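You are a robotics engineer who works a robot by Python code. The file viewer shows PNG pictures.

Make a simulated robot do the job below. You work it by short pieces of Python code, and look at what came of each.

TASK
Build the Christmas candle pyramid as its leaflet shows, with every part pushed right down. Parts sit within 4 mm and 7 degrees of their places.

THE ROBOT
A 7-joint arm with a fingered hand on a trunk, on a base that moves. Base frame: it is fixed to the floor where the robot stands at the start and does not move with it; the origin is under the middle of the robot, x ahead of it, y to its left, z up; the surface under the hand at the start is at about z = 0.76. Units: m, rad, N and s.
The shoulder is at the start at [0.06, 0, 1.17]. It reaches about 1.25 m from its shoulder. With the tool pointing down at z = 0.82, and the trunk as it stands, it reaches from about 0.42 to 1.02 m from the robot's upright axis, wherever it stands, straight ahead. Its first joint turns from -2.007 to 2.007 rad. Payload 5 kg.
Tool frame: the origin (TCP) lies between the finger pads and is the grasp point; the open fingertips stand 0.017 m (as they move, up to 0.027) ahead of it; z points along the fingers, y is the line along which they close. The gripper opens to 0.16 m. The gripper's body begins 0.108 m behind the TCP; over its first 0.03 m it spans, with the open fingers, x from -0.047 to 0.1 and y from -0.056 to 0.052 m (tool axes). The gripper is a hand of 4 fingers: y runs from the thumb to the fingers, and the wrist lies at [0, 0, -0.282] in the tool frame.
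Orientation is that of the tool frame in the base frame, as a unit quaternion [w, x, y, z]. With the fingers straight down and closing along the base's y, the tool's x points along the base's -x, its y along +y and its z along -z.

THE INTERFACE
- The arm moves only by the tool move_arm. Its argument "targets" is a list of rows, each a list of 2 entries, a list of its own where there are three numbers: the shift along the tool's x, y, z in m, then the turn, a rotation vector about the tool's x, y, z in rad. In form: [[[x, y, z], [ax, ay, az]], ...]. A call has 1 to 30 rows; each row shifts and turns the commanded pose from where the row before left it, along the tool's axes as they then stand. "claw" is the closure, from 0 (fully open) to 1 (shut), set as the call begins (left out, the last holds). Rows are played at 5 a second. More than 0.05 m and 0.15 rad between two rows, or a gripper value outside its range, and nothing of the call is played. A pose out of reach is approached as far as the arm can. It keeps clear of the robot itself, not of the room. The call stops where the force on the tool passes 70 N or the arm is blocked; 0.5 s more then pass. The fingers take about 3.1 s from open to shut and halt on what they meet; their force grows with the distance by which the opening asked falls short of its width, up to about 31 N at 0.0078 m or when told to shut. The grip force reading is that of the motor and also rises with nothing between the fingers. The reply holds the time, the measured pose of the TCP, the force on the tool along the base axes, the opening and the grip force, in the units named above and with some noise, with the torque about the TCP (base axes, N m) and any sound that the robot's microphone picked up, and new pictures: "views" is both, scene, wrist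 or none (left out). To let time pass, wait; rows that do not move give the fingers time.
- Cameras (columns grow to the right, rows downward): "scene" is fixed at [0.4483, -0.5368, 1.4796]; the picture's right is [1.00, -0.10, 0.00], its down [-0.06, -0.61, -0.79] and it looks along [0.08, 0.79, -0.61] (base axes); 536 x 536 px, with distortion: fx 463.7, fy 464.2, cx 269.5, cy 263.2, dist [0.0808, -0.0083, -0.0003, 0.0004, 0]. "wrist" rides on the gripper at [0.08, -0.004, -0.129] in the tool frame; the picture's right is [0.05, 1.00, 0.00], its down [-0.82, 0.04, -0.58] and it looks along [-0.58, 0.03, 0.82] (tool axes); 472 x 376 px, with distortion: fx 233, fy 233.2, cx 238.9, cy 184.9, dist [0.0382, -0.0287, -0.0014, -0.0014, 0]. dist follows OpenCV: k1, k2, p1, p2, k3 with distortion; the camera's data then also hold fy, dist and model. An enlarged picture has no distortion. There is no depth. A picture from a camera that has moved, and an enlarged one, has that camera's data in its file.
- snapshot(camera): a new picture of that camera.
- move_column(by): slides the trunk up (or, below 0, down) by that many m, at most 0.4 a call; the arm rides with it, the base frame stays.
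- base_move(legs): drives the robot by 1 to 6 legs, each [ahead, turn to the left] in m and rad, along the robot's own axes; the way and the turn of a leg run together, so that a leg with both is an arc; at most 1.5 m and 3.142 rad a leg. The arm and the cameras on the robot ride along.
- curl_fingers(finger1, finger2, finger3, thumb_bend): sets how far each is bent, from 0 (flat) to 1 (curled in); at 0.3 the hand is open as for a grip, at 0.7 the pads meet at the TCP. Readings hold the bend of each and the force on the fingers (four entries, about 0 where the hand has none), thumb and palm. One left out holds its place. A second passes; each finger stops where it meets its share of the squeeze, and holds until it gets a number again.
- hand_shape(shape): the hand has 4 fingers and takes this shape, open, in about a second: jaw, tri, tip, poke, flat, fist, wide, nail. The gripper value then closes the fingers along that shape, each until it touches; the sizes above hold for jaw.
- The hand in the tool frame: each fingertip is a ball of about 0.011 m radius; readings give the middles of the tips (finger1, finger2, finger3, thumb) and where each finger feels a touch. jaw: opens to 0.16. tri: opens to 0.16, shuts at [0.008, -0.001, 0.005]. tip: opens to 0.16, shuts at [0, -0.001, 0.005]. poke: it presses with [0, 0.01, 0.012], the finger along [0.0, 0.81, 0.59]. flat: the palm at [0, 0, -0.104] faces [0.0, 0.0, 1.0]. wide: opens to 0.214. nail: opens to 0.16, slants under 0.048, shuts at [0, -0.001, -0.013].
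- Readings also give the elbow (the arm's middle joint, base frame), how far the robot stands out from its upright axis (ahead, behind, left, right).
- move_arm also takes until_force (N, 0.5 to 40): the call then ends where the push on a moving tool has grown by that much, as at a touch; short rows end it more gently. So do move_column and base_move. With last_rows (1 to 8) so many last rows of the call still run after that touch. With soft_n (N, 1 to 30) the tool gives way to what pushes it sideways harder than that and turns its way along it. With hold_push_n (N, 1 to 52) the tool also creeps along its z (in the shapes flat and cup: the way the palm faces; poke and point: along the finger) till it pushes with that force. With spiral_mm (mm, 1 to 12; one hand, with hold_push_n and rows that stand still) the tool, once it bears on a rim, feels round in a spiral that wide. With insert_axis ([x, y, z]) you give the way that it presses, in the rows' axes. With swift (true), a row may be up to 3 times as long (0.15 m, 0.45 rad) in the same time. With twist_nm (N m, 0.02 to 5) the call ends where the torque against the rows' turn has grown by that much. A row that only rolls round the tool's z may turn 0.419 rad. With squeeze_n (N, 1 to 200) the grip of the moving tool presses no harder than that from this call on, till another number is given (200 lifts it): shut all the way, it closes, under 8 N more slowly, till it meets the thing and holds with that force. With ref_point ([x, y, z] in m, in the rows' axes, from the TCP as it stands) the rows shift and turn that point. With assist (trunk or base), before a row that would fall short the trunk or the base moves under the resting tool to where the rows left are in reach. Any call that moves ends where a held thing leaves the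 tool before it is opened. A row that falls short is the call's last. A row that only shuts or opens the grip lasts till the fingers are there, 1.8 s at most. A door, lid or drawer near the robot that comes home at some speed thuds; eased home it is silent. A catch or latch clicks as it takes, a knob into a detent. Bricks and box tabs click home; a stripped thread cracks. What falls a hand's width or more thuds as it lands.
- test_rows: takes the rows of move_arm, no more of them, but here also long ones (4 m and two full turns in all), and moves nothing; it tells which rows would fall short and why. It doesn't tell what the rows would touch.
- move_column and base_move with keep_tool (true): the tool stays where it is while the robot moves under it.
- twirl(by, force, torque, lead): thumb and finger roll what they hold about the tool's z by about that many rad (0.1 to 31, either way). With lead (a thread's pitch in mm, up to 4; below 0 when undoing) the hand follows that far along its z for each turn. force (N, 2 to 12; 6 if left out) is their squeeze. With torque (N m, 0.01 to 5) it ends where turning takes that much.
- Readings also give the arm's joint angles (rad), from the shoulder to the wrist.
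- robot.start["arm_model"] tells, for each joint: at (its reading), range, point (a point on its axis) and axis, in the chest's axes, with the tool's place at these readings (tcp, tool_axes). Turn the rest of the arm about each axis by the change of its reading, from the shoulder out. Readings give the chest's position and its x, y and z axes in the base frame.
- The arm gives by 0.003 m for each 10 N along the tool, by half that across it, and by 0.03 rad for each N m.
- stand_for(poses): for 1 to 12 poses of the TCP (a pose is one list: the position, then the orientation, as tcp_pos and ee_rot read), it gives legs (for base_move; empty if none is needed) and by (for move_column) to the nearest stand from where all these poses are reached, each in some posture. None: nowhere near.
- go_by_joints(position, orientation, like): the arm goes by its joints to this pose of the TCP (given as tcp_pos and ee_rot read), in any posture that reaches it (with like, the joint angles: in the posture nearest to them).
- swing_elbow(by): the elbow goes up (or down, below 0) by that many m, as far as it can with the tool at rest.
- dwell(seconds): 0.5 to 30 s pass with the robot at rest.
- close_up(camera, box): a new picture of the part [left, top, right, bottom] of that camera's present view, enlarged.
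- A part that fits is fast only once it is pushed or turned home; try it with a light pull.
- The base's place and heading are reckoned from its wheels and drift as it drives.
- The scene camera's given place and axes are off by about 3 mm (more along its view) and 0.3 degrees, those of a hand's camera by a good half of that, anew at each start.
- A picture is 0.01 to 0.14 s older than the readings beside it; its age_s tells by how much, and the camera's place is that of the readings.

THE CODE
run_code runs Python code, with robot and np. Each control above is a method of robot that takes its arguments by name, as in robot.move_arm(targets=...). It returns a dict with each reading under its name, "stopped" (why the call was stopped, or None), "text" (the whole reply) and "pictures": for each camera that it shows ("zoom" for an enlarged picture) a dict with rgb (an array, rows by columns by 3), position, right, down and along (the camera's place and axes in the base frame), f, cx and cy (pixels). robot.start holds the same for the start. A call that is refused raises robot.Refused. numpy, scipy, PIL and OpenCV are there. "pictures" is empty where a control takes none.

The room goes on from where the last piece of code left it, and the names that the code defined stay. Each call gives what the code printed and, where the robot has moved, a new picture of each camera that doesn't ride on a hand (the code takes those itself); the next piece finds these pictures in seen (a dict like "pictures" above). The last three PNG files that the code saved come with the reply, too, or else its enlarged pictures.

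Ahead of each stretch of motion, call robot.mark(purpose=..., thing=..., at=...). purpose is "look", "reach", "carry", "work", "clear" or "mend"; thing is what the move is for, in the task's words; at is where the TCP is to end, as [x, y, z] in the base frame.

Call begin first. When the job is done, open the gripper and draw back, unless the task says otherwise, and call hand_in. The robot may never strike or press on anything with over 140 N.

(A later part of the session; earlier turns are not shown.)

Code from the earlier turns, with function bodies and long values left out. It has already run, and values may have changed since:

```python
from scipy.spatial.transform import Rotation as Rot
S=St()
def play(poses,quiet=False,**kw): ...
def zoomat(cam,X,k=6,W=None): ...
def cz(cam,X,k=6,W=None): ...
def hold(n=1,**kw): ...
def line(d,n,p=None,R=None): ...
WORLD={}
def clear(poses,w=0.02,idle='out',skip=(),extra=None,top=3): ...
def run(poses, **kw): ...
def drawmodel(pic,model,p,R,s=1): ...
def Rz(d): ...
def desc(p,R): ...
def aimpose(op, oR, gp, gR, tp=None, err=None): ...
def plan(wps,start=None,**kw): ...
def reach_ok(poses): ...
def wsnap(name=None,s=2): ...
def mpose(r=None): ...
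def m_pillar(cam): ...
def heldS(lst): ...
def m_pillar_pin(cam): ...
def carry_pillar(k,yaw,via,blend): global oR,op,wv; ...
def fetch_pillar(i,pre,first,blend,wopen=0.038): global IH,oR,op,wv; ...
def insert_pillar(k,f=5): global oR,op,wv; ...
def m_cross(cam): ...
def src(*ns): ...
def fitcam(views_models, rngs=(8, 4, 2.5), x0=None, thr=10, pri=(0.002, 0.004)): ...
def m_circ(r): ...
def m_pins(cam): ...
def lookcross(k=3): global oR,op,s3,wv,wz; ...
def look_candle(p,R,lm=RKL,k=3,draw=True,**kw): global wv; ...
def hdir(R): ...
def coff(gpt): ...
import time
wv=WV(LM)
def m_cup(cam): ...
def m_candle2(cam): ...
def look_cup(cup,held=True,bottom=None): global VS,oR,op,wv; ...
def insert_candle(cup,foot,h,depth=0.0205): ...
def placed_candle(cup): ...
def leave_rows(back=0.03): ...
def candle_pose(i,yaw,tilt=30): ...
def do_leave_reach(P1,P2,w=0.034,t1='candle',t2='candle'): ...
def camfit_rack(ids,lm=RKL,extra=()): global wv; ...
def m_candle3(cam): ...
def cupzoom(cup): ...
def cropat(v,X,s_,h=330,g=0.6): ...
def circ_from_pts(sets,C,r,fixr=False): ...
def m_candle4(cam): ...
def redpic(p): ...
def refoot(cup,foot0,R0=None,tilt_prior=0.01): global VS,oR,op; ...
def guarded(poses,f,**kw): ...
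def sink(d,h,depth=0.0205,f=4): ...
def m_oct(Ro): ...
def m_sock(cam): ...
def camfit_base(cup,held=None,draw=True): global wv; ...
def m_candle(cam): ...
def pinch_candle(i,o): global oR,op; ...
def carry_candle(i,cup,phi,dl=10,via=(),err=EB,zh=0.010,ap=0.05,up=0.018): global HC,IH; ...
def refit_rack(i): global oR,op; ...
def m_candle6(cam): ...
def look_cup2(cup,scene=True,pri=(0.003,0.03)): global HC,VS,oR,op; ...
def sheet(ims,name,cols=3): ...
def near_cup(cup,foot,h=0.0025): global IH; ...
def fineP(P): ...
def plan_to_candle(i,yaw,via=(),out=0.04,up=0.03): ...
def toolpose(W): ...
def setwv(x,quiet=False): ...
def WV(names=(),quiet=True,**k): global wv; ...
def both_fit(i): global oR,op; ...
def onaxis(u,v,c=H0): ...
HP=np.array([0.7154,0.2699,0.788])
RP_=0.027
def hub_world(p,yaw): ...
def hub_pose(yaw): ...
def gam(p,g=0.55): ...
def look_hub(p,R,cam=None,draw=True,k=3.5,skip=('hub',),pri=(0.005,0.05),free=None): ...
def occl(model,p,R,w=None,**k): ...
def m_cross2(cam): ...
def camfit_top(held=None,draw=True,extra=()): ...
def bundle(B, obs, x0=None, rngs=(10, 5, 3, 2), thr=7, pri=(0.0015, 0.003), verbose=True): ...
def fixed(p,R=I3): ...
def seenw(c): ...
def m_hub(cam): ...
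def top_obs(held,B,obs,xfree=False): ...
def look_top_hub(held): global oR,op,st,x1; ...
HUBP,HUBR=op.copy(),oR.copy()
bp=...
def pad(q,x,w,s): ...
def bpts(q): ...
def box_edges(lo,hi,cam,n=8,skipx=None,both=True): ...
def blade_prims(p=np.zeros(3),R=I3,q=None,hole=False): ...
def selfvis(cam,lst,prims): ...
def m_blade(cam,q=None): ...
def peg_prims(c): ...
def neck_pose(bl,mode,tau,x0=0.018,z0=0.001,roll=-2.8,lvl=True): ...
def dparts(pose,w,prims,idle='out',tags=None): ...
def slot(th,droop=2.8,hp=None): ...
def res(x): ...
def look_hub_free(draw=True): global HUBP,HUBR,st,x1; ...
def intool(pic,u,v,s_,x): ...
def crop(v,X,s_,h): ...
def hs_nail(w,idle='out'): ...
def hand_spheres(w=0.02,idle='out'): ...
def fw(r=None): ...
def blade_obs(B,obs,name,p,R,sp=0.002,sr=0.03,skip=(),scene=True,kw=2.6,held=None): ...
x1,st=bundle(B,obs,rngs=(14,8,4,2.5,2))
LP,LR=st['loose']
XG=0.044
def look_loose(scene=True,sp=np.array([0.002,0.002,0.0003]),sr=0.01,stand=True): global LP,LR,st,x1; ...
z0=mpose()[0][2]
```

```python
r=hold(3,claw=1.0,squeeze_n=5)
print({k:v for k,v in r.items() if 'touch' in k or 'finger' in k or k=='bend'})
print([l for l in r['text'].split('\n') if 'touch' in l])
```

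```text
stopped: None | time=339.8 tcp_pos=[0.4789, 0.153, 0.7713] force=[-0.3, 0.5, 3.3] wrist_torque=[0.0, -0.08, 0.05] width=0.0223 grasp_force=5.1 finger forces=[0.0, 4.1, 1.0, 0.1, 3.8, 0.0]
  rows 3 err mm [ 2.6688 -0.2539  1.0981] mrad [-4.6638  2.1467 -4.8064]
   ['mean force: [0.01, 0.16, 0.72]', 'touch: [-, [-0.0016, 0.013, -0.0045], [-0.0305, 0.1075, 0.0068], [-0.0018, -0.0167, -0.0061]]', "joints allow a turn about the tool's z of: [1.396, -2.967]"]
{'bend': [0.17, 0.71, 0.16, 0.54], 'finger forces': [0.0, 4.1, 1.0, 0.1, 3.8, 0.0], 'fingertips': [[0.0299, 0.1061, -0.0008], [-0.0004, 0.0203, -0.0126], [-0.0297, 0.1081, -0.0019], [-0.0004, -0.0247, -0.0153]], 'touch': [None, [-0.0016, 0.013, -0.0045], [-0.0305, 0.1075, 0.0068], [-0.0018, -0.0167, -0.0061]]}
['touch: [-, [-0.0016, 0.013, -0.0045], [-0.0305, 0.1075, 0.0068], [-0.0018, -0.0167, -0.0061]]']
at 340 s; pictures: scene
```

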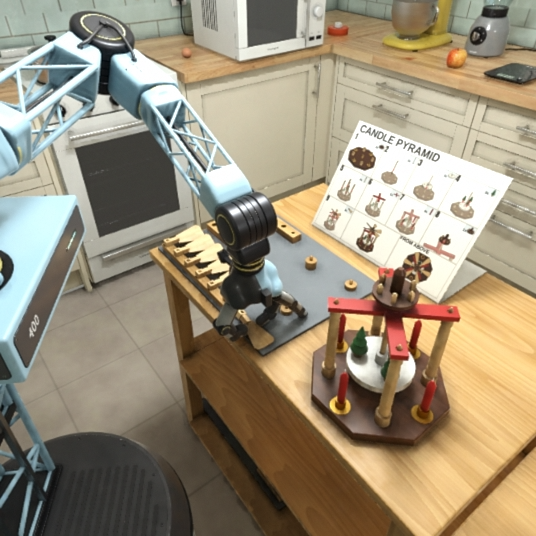

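```python
robot.mark(purpose='carry',thing='blade',at=[0.77,0.0,1.0])
p0=S.p.copy(); wvp0=wv.p.copy()
P=[(p0+[0,0,z],S.R) for z in (0.001,0.0025,0.005,0.009,0.014,0.018,0.02)]
r=play(P); time.sleep(0.4)
print(r['bend'],r['fingertips'])
WV(); print(wv.p-wvp0)
LP0,LR0=LP.copy(),LR.copy()
LPg=LP+[0,0,0.0185]+wv.R@[0,-0.002,0]
sheet([drawmodel(cz('scene',LPg+LR@[0.04,0,0],6),m_blade,LPg,LR,1.6),drawmodel(cz('wrist',LPg+LR@[0.04,0,0],2.2,wv.W),m_blade,LPg,LR,2)],'o.png',2)
```

```text
stopped: None | time=341.6 tcp_pos=[0.478, 0.1525, 0.79] force=[-0.5, 0.4, 0.9] wrist_torque=[0.04, 0.04, 0.01] width=0.0205 grasp_force=4.9 finger forces=[0.1, 5.1, 0.0, 0.0, 6.0, 0.0]
  rows 7 err mm [ 1.7711 -0.758  -0.2019] mrad [-2.9312  1.151  -4.8209]
   ['touch: [-, [-0.0027, 0.0127, -0.0042], -, [-0.001, -0.0171, -0.0048]]', "joints allow a turn about the tool's z of: [1.396, -3.84]"]
[0.23, 0.71, 0.22, 0.54] [[0.0297, 0.1003, 0.0021], [-0.0003, 0.0189, -0.0124], [-0.0305, 0.1002, 0.0018], [-0.0007, -0.0245, -0.014]]
[0.0013 0.0014 0.019 ]
at 342 s; pictures: scene, o.png
```

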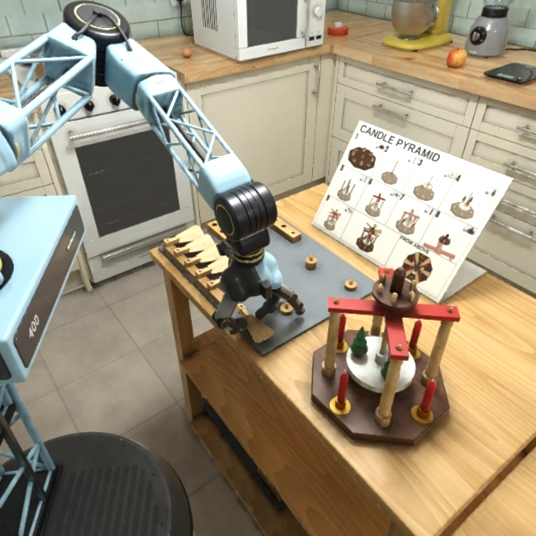

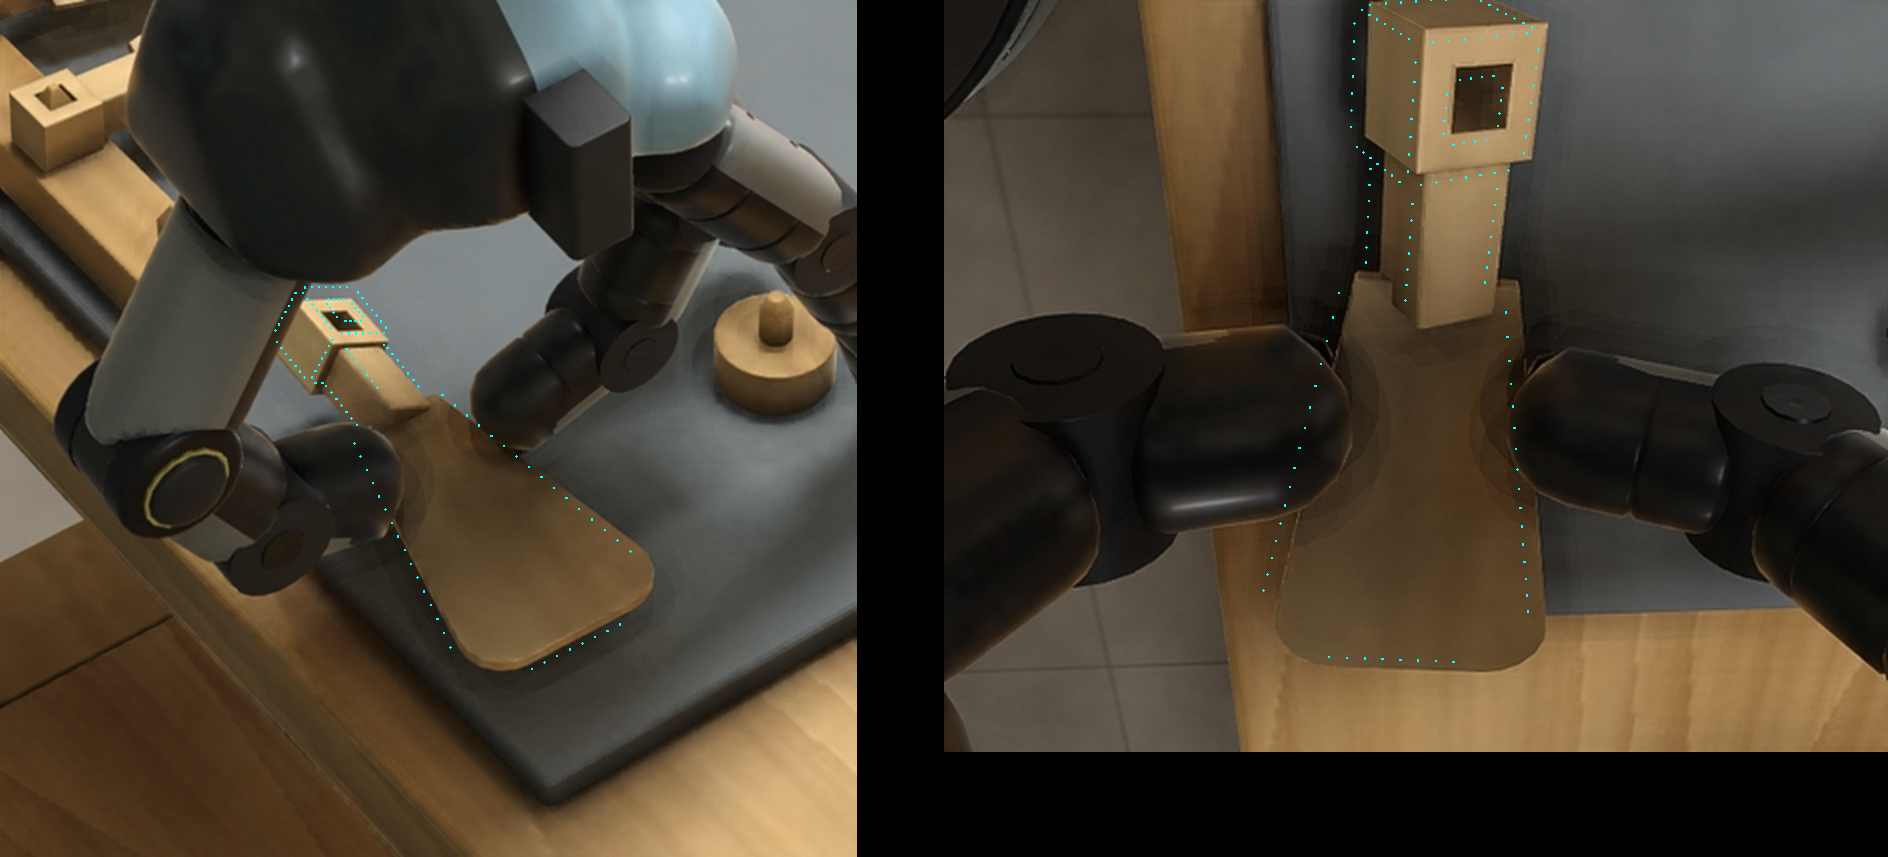

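```python
LP=LP0+[0,0,0.018]
look_loose(sp=np.array([0.003,0.003,0.003]),sr=0.06)
look_loose(sp=np.array([0.003,0.003,0.003]),sr=0.06)
IH=[wv.R.T@(LP-wv.p),wv.R.T@LR]; print(IH)
r=robot.dwell(seconds=0.5) if False else None
```

```text
cam [-1.6  0.7 -0.7  0.5  2.  -1.1] | s:loose 61/61 w:loose 110/121 w:dstand 27/28
   loose p=[0.4567 0.1921 0.7969] axis=[0.3978 0.1846 0.8987] yaw=-61.4
   dstand p=[0.5576 0.2017 0.7829] axis=[0. 0. 1.] yaw=0.0
true-cmd [ 2.  -1.1  1. ] [-3.7  1.4 -5.5] picture-reading [1.8 0.9 0.3]
blade ypr [-61.4258   1.7955 -25.9502] grip point in tool [-0.8 -1.4 -3.8] tcp z 0.7918
cam [-1.7  0.7 -0.7  0.5  1.9 -1.2] | s:loose 63/66 w:loose 107/119 w:dstand 27/28
   loose p=[0.4567 0.1921 0.7969] axis=[0.397  0.1837 0.8993] yaw=-61.4
   dstand p=[0.5575 0.2017 0.7828] axis=[0. 0. 1.] yaw=0.0
true-cmd [ 2.  -1.1  1. ] [-3.7  1.3 -5.6] picture-reading [1.8 0.9 0.3]
blade ypr [-61.4259   1.8212 -25.8795] grip point in tool [-0.8 -1.4 -3.9] tcp z 0.7918
[array([ 0.0432, -0.0006, -0.003 ]), array([[-0.9996, -0.026 ,  0.0074],
       [-0.0191,  0.873 ,  0.4874],
       [-0.0192,  0.4871, -0.8732]])]
at 342 s; pictures: o.png
```

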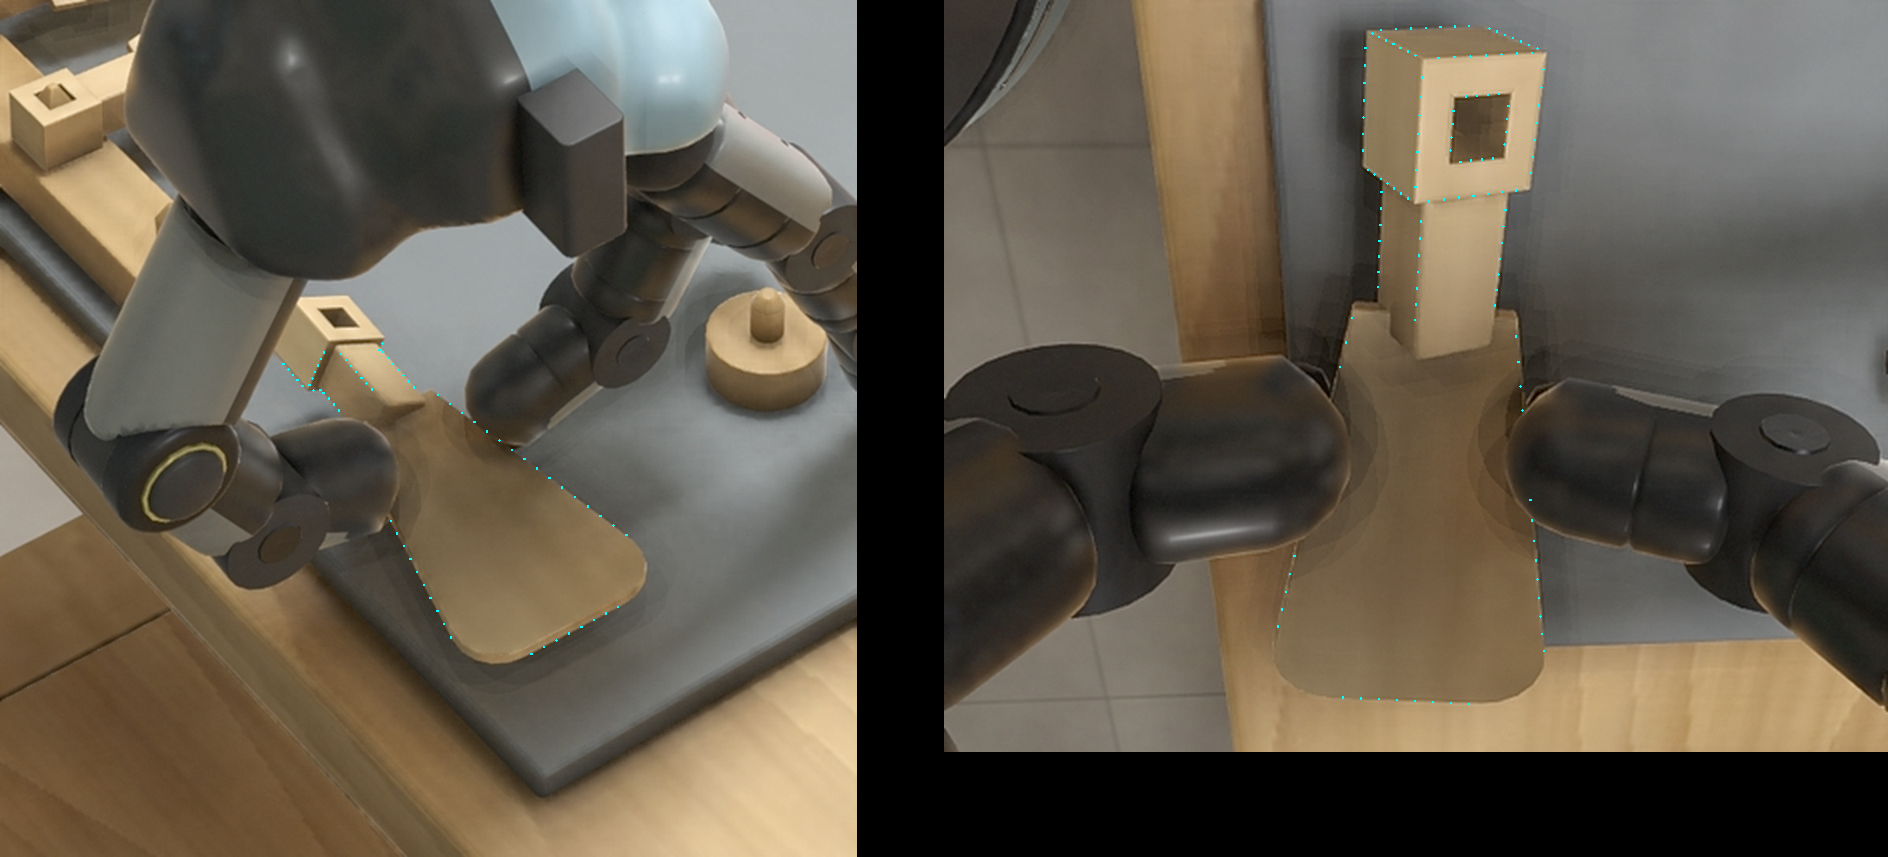

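```python
def bladeS():
    o=[(0,0,0,0.0105),(0.013,0,0,0.007),(0.022,0,0,0.007)]; e_=np.array([0,np.cos(bp['al']),np.sin(bp['al'])])
    for x in np.linspace(0.028,0.098,11):
        w=min(bp['w0']+(bp['w1']-bp['w0'])*(x-bp['xp'])/(bp['xe']-bp['xp']),0.0227)
        for t in np.linspace(-1,1,5): o.append((*(np.array([x,0,0])+t*(w-0.001)*e_),0.0015))
    return heldS(o)
def tool_for(gp,gR,ih=None,err=np.zeros(3)):
    ih=IH if ih is None else ih; R=gR@ih[1].T; return np.array(gp)-R@ih[0]-err,R
EH=np.array([0.0023,-0.0018,0.001])
TH=4.3
gp,gR=slot(TH,0.0)
pT,RT=tool_for(gp,gR,err=EH); print(pT,RT)
WORLD.pop('loose',None)
from scipy.spatial.transform import Slerp
sl=Slerp([0,1],Rot.from_matrix([S.R,RT])); Rm=lambda t:sl(t).as_matrix()
wps=[(S.p+[0,0,0.04],S.R),(np.array([0.535,0.16,1.0]),Rm(0.3)),(np.array([0.68,0.12,1.095]),Rm(0.75)),(pT+[0,0.015,0.06],RT),(pT+[0,0,0.030],RT)]
P=plan(wps); print(len(P))
print(clear(fineP(P),w=0.0222,idle='both',extra=bladeS(),top=5))
print(clear([(pT+EH+[0,0,z],RT) for z in (0,0.01,0.02)],w=0.0222,idle='both',top=5))
print(reach_ok(P)); 
```

```text
[0.7675 0.0092 0.9981] [[-0.9949 -0.0845 -0.0556]
 [-0.1009  0.8691  0.4842]
 [ 0.0074  0.4874 -0.8732]]
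16
[(5.6, 'hub', 'held', 45), (17.6, 'dstand', 'idle', 0), (28.5, 'mat', 'idle', 0), (34.0, 'spindle', 'held', 45), (34.7, 'table', 'idle', 0)]
[(20.5, 'ppP_right', 'thumbtip', 0), (22.2, 'cross', 'thumb', 0), (26.7, 'hub', 'thumbtip', 0), (56.5, 'spindle', 'thumbtip', 0), (61.7, 'ppP_far', 'idle', 0)]
every row is in reach
at 342 s; pictures: scene
```

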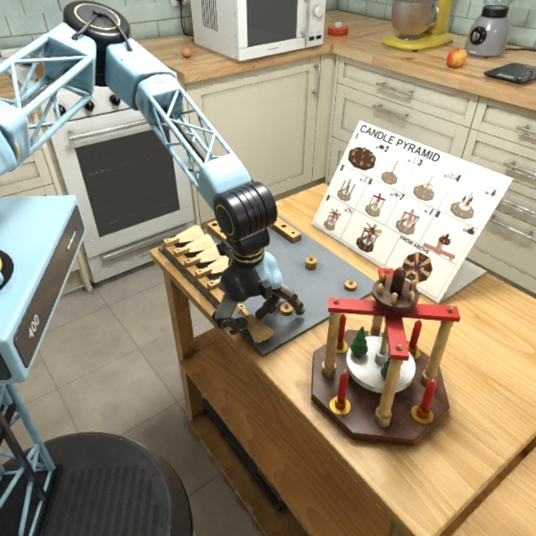

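```python
wps[-1]=(pT+[0,0,0.034],RT)
P=plan(wps,v=0.03,w=0.1); print(len(P),reach_ok(P))
robot.mark(purpose='carry',thing='blade',at=(pT+EH).round(4).tolist())
r=run(P); time.sleep(0.4)
print(r['bend'],r['fingertips'])
WV(); bpz,bRz=wv.p+wv.R@IH[0],wv.R@IH[1]
w=wsnap('w.png',2)
sheet([drawmodel(cz('scene',bpz+[0.02,0,-0.015],5),m_blade,bpz,bRz,1.6),drawmodel(cz('wrist',bpz+bRz@[0.02,0,-0.01],2.0,wv.W),m_blade,bpz,bRz,2)],'o.png',2)
```

```text
21 every row is in reach
stopped: None | time=346.2 tcp_pos=[0.7692, 0.004, 1.0304] force=[0.4, 0.1, 0.2] wrist_torque=[0.03, -0.03, -0.04] width=0.0204 grasp_force=5.2 finger forces=[0.0, 5.6, 0.1, 0.1, 7.7, 0.0]
  rows 21 err mm [ 2.7856 -0.8554 -1.0966] mrad [-2.9951  4.5912 -0.2964]
   ['touch: [-, [-0.0032, 0.0128, -0.004], -, [-0.0008, -0.0165, -0.0047]]', "joints allow a turn about the tool's z of: [2.443, -3.665]"]
[0.22, 0.71, 0.22, 0.54] [[0.0297, 0.1003, 0.0021], [-0.0003, 0.0189, -0.0124], [-0.0305, 0.1002, 0.0018], [-0.0007, -0.0245, -0.014]]
at 346 s; pictures: scene, w.png, o.png
```

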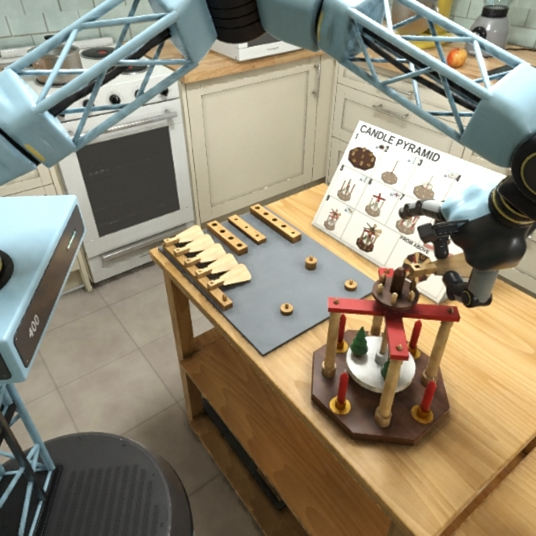

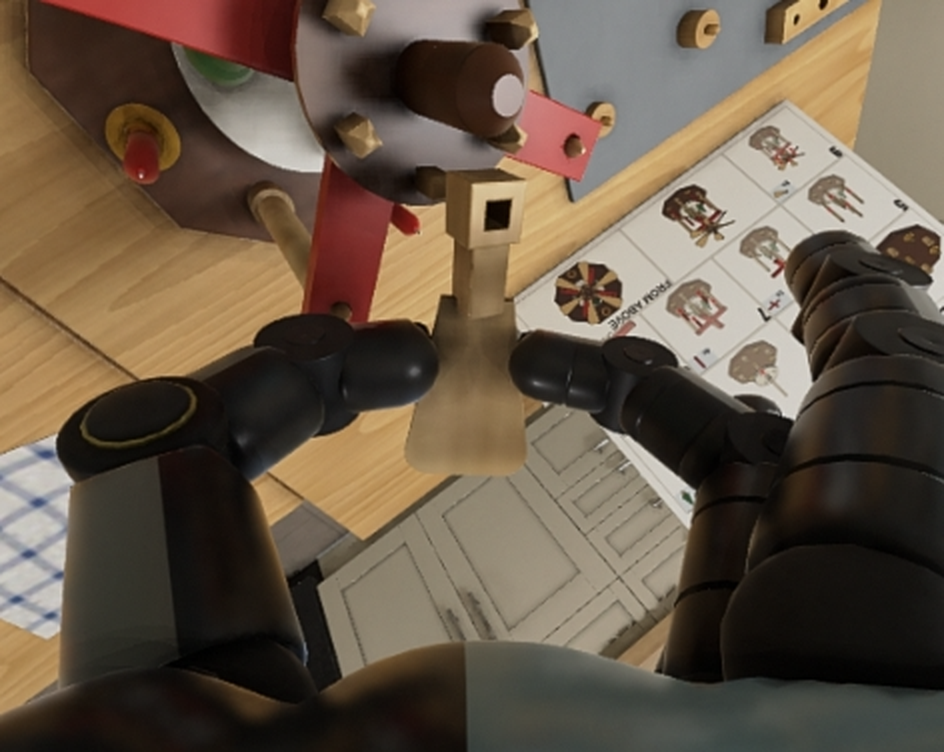

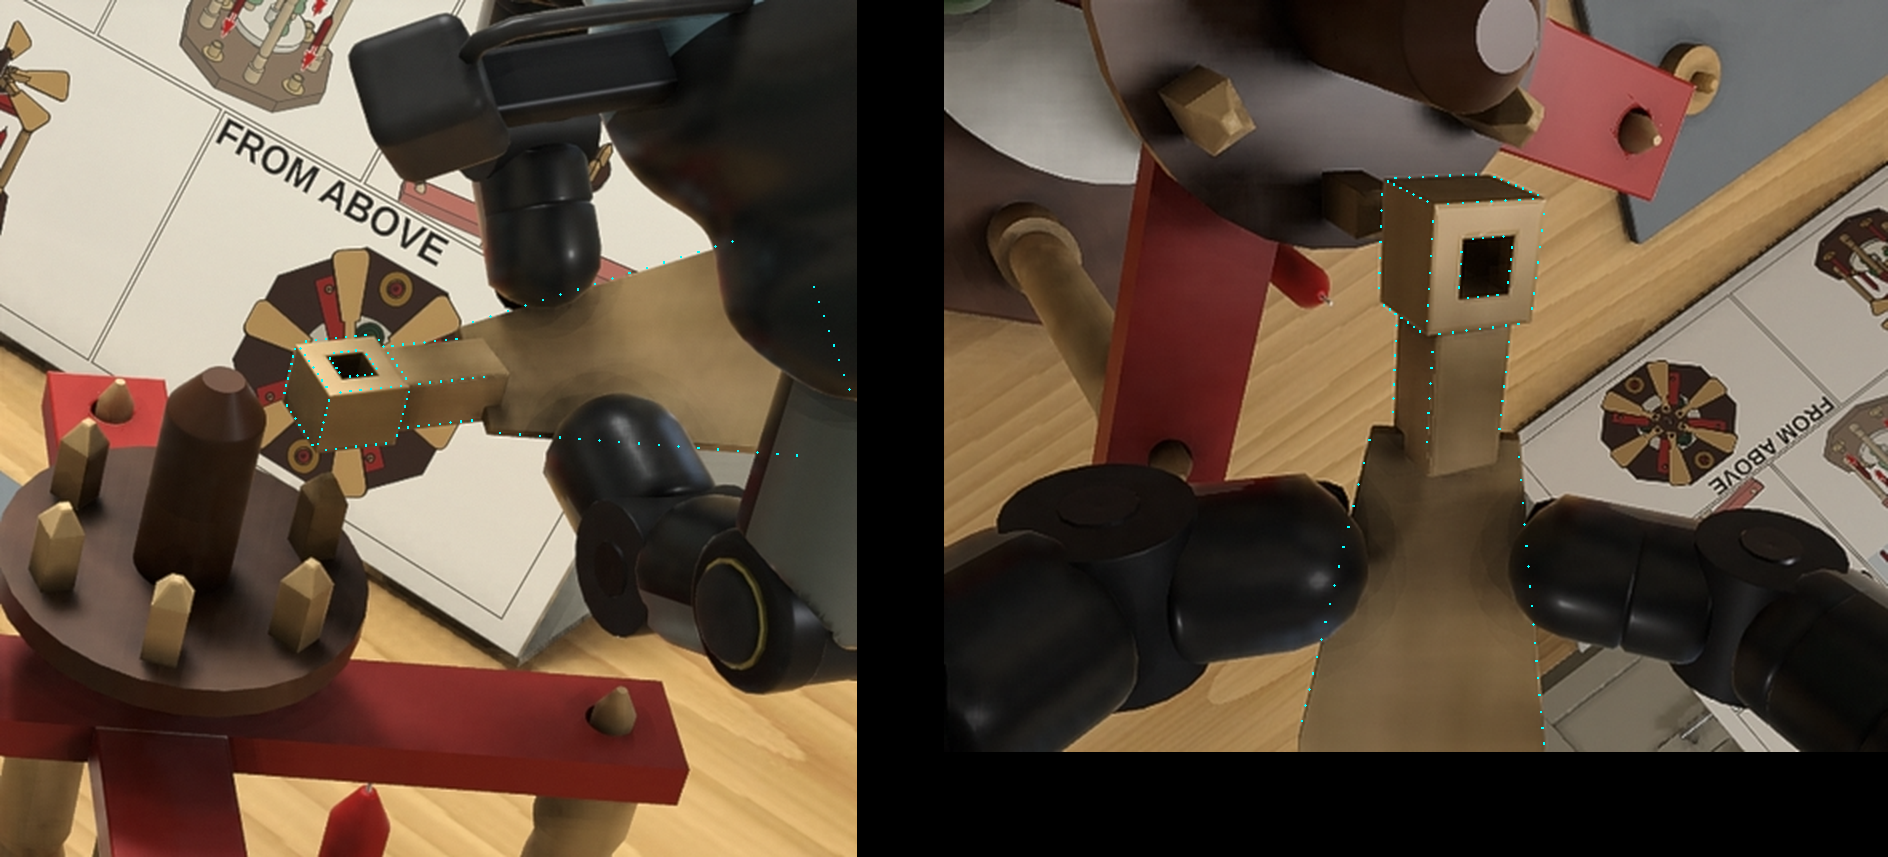

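```python
def hslot(k,droop=0.0):
    Q=HUBR@Rz(60*k); return HUBP+Q@[RP_,0,0.0070],Q@Rot.from_rotvec([0,np.radians(droop),0]).as_matrix()
PLACED={}
def look_place(k,draw=True,sp=0.002,sr=0.03,kw=2.2,guess=None,hsr=0.02,held=True):
    global HUBP,HUBR,x1,st,HP,HR,IH
    WV(); B={};obs=[]
    HP,HR=(wv.p+wv.R@IH[0],wv.R@IH[1]) if guess is None else guess
    WORLD['heldb']=blade_prims(HP,HR)
    top_obs(None,B,obs,False); n0=len(obs)
    B['hub']=dict(p=HUBP,R=HUBR,sp=0.001,sr=hsr); mm=occl(m_hub,HUBP,HUBR,m=0.0005,skip=('spindle','hub'))
    obs+=[('scene',gam(zoomat('scene',HUBP+[0,0,0.01],6)),'hub',mm)]
    if seenw(HUBP): obs+=[('wrist',gam(zoomat('wrist',HUBP+[0,0,0.015],2.6,wv.W)),'hub',mm)]
    B['heldb']=dict(p=HP,R=HR,sp=sp,sr=sr); mm=occl(m_blade,HP,HR,skip=('heldb',),m=0.0005)
    obs.append(('scene',gam(zoomat('scene',HP+HR@[0.035,0,0],5),0.7),'heldb',mm))
    obs.append(('wrist',gam(zoomat('wrist',HP+HR@[0.035,0,0],kw,wv.W),0.7),'heldb',mm))
    x1,st=bundle(B,obs,rngs=(12,7,4,2.5,2)); setwv(x1); HUBP,HUBR=st['hub']; HP,HR=st['heldb']; WORLD.pop('heldb')
    if held: IH=[wv.R.T@(HP-wv.p),wv.R.T@HR]
    gp,gR=hslot(k); print('blade in slot frame mm',np.round(1000*gR.T@(HP-gp),2),'rot deg xyz',np.round(np.degrees(Rot.from_matrix(gR.T@HR).as_rotvec()),2),'IH',np.round(1000*IH[0],1),np.round(Rot.from_matrix(IH[1]).as_euler('ZYX',degrees=True),1))
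    if draw: sheet([bundle.draw(j,1.6 if obs[j][0]=='scene' else 2) for j in range(n0,len(obs))],'o.png',2)
print(desc(HUBP,HUBR))
look_place(0)
```

```text
p=[ 0.6999 -0.001   0.9946] axis=[-0.0006 -0.0119  0.9999] yaw=4.3
cam [-1.4 -0.  -1.2 -0.6 -5.1 -0.2] | w:cross 13/34 w:cross 19/31 w:C_nr 32/32 w:disc 22/24 s:hub 124/136 w:hub 67/85 s:heldb 97/105 w:heldb 107/118
   disc p=[0.7005 0.0006 0.8282] axis=[0. 0. 1.] yaw=0.0
   hub p=[ 0.7001 -0.0005  0.9942] axis=[-0.002  -0.0153  0.9999] yaw=4.3
   heldb p=[0.7258 0.0008 1.0337] axis=[ 0.0009 -0.0018  1.    ] yaw=4.4
true-cmd [ 1.  -2.1 -1. ] [2.2 2.5 3.5] picture-reading [-1.1 -0.1 -0.4]
blade in slot frame mm [-1.13  0.01 32.46] rot deg xyz [-0.76  0.22  0.12] IH [43.1 -0.5 -2.8] [-178.9    1.2  150.8]
at 346 s; pictures: o.png
```

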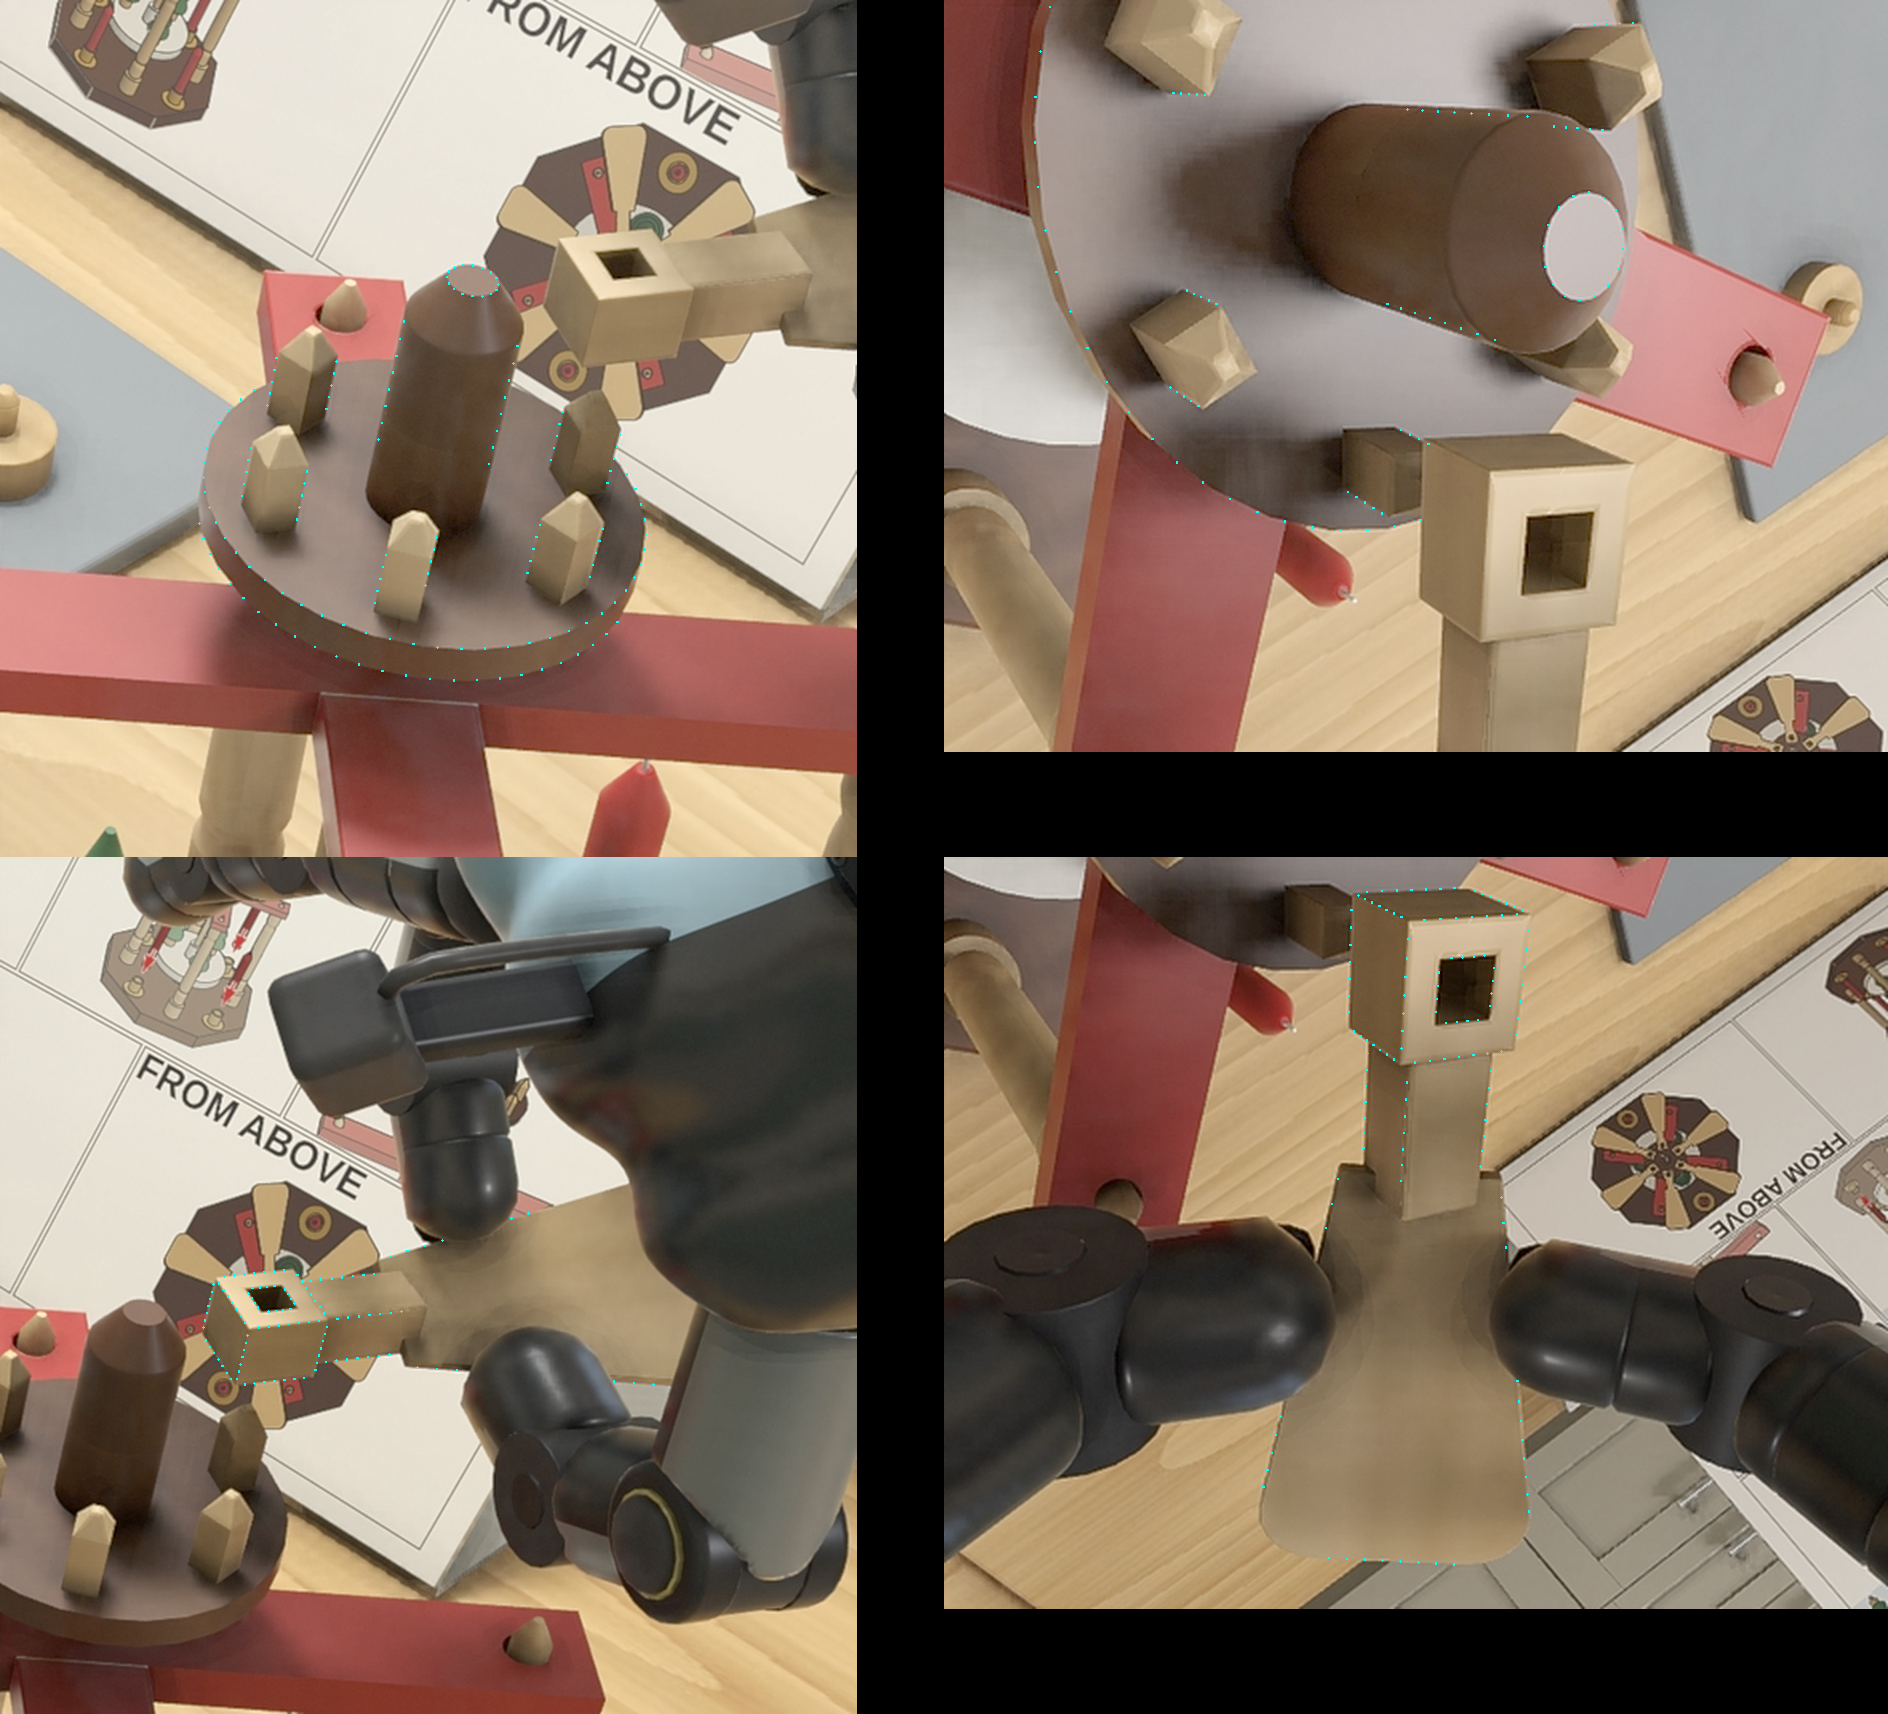

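```python
def to_slot(k,h,droop=0.0,d=(0,0)):
    gp,gR=hslot(k); gR2=hslot(k,droop)[1]; return aimpose(HP,HR,gp+gR@[d[0],d[1],h],gR2)
pa,Ra=to_slot(0,0.018)
r=play(plan([(pa,Ra)],v=0.008,minrows=3)); time.sleep(0.4)
look_place(0)
```

```text
stopped: None | time=347.2 tcp_pos=[0.7695, 0.0053, 1.0163] force=[-0.4, -0.1, -0.4] wrist_torque=[0.05, 0.05, -0.01] width=0.0204 grasp_force=5.1 finger forces=[0.0, 5.6, 0.0, 0.0, 7.7, 0.0]
  rows 4 err mm [ 1.9066  0.2015 -0.9468] mrad [ 0.5207 -1.9055  1.1231]
   ['touch: [-, [-0.0023, 0.0132, -0.0047], -, [-0.001, -0.016, -0.0035]]', "joints allow a turn about the tool's z of: [2.443, -3.665]"]
cam [-0.3 -0.6 -0.6 -1.2 -2.8 -0.5] | w:cross 22/31 w:cross 11/28 w:C_nr 32/32 w:disc 22/24 s:hub 126/137 w:hub 52/72 s:heldb 90/102 w:heldb 111/122
   disc p=[0.7005 0.0006 0.8282] axis=[0. 0. 1.] yaw=0.0
   hub p=[ 0.7003 -0.0001  0.9937] axis=[ 0.0002 -0.012   0.9999] yaw=4.4
   heldb p=[0.728  0.0022 1.0194] axis=[-0.0062 -0.0175  0.9998] yaw=4.5
true-cmd [ 2.1 -0.8 -0.8] [ 1.7 -3.7  5.4] picture-reading [ 1.2 -0.9  0.1]
blade in slot frame mm [ 0.81  0.45 18.68] rot deg xyz [ 0.29 -0.39  0.07] IH [43.2 -0.5 -3.1] [-178.9    1.1  151. ]
at 347 s; pictures: scene, o.png
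```

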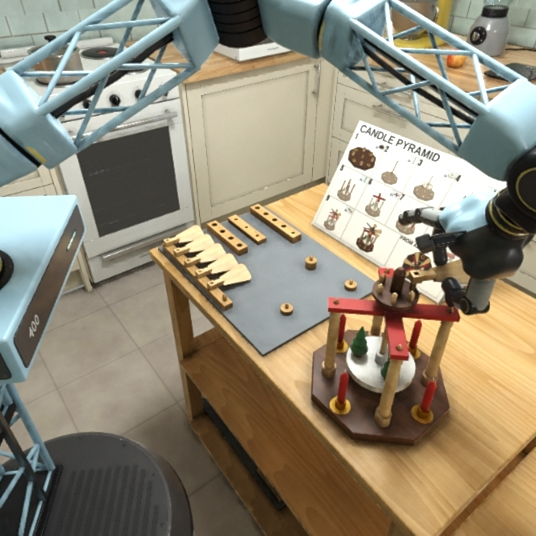

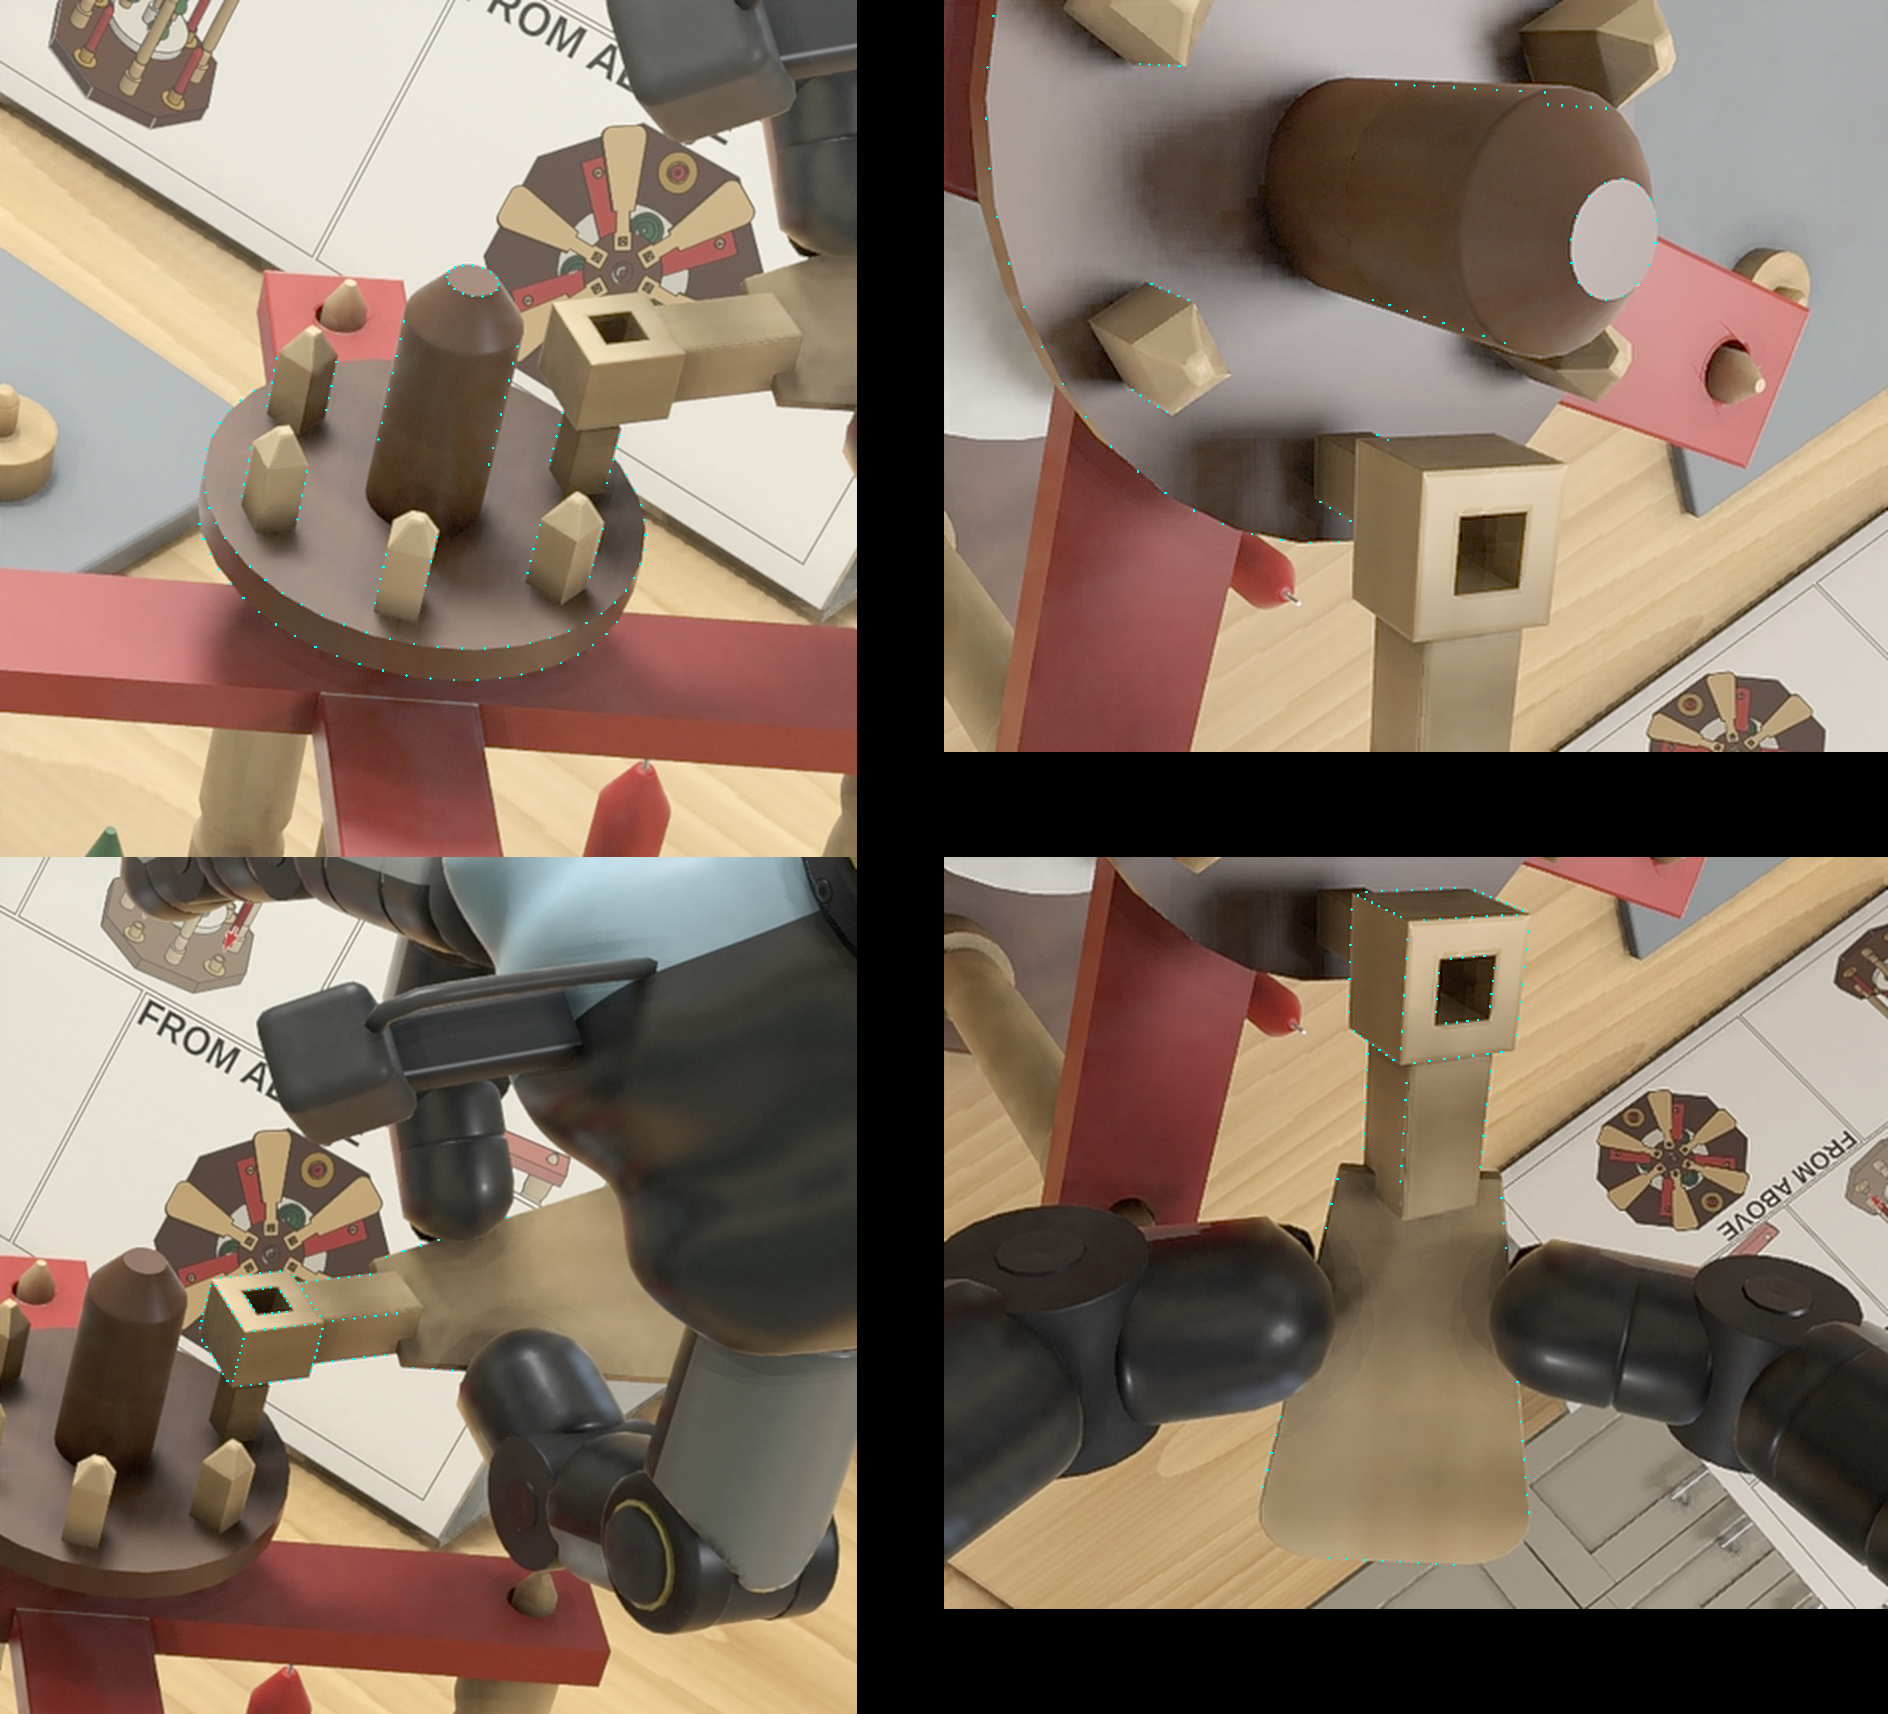

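```python
S.e=mpose()[0]-S.p
pa,Ra=to_slot(0,0.009)
pm=to_slot(0,0.015)[0]
r=guarded([(pm,Ra)]+line(pa-pm,2,pm,Ra),2.5); time.sleep(0.4)
look_place(0)
```

```text
stopped: None | time=348.2 tcp_pos=[0.7705, 0.0045, 1.0075] force=[-0.1, -0.3, -0.4] wrist_torque=[0.0, -0.02, -0.02] width=0.0202 grasp_force=5.2 finger forces=[0.0, 5.5, 0.0, 0.0, 7.6, 0.0]
  rows 3 err mm [ 3.6973 -0.1319  0.2526] mrad [-2.8352  3.4504 -4.7191]
   ['touch: [-, [-0.003, 0.0125, -0.0046], -, [-0.0004, -0.0166, -0.0035]]', "joints allow a turn about the tool's z of: [2.443, -3.665]"]
cam [-1.2  0.8 -1.4 -1.5 -1.4  0.3] | w:cross 24/29 w:cross 8/12 w:C_nr 32/32 w:disc 18/24 s:hub 110/123 w:hub 44/65 s:heldb 97/101 w:heldb 105/119
   disc p=[0.7004 0.0007 0.8282] axis=[0. 0. 1.] yaw=0.0
   hub p=[0.7    0.0001 0.9935] axis=[ 0.0086 -0.0048  1.    ] yaw=4.4
   heldb p=[0.727  0.0017 1.0101] axis=[-0.0045 -0.01    0.9999] yaw=3.7
true-cmd [ 1.9 -1.1 -0.8] [-1.8 -0.1 -1.3] picture-reading [-1.6  0.7 -1.8]
blade in slot frame mm [-0.14 -0.47  9.86] rot deg xyz [ 0.24 -0.77 -0.73] IH [43.2 -0.5 -3.2] [-178.8    1.7  151. ]
at 348 s; pictures: scene, o.png
```

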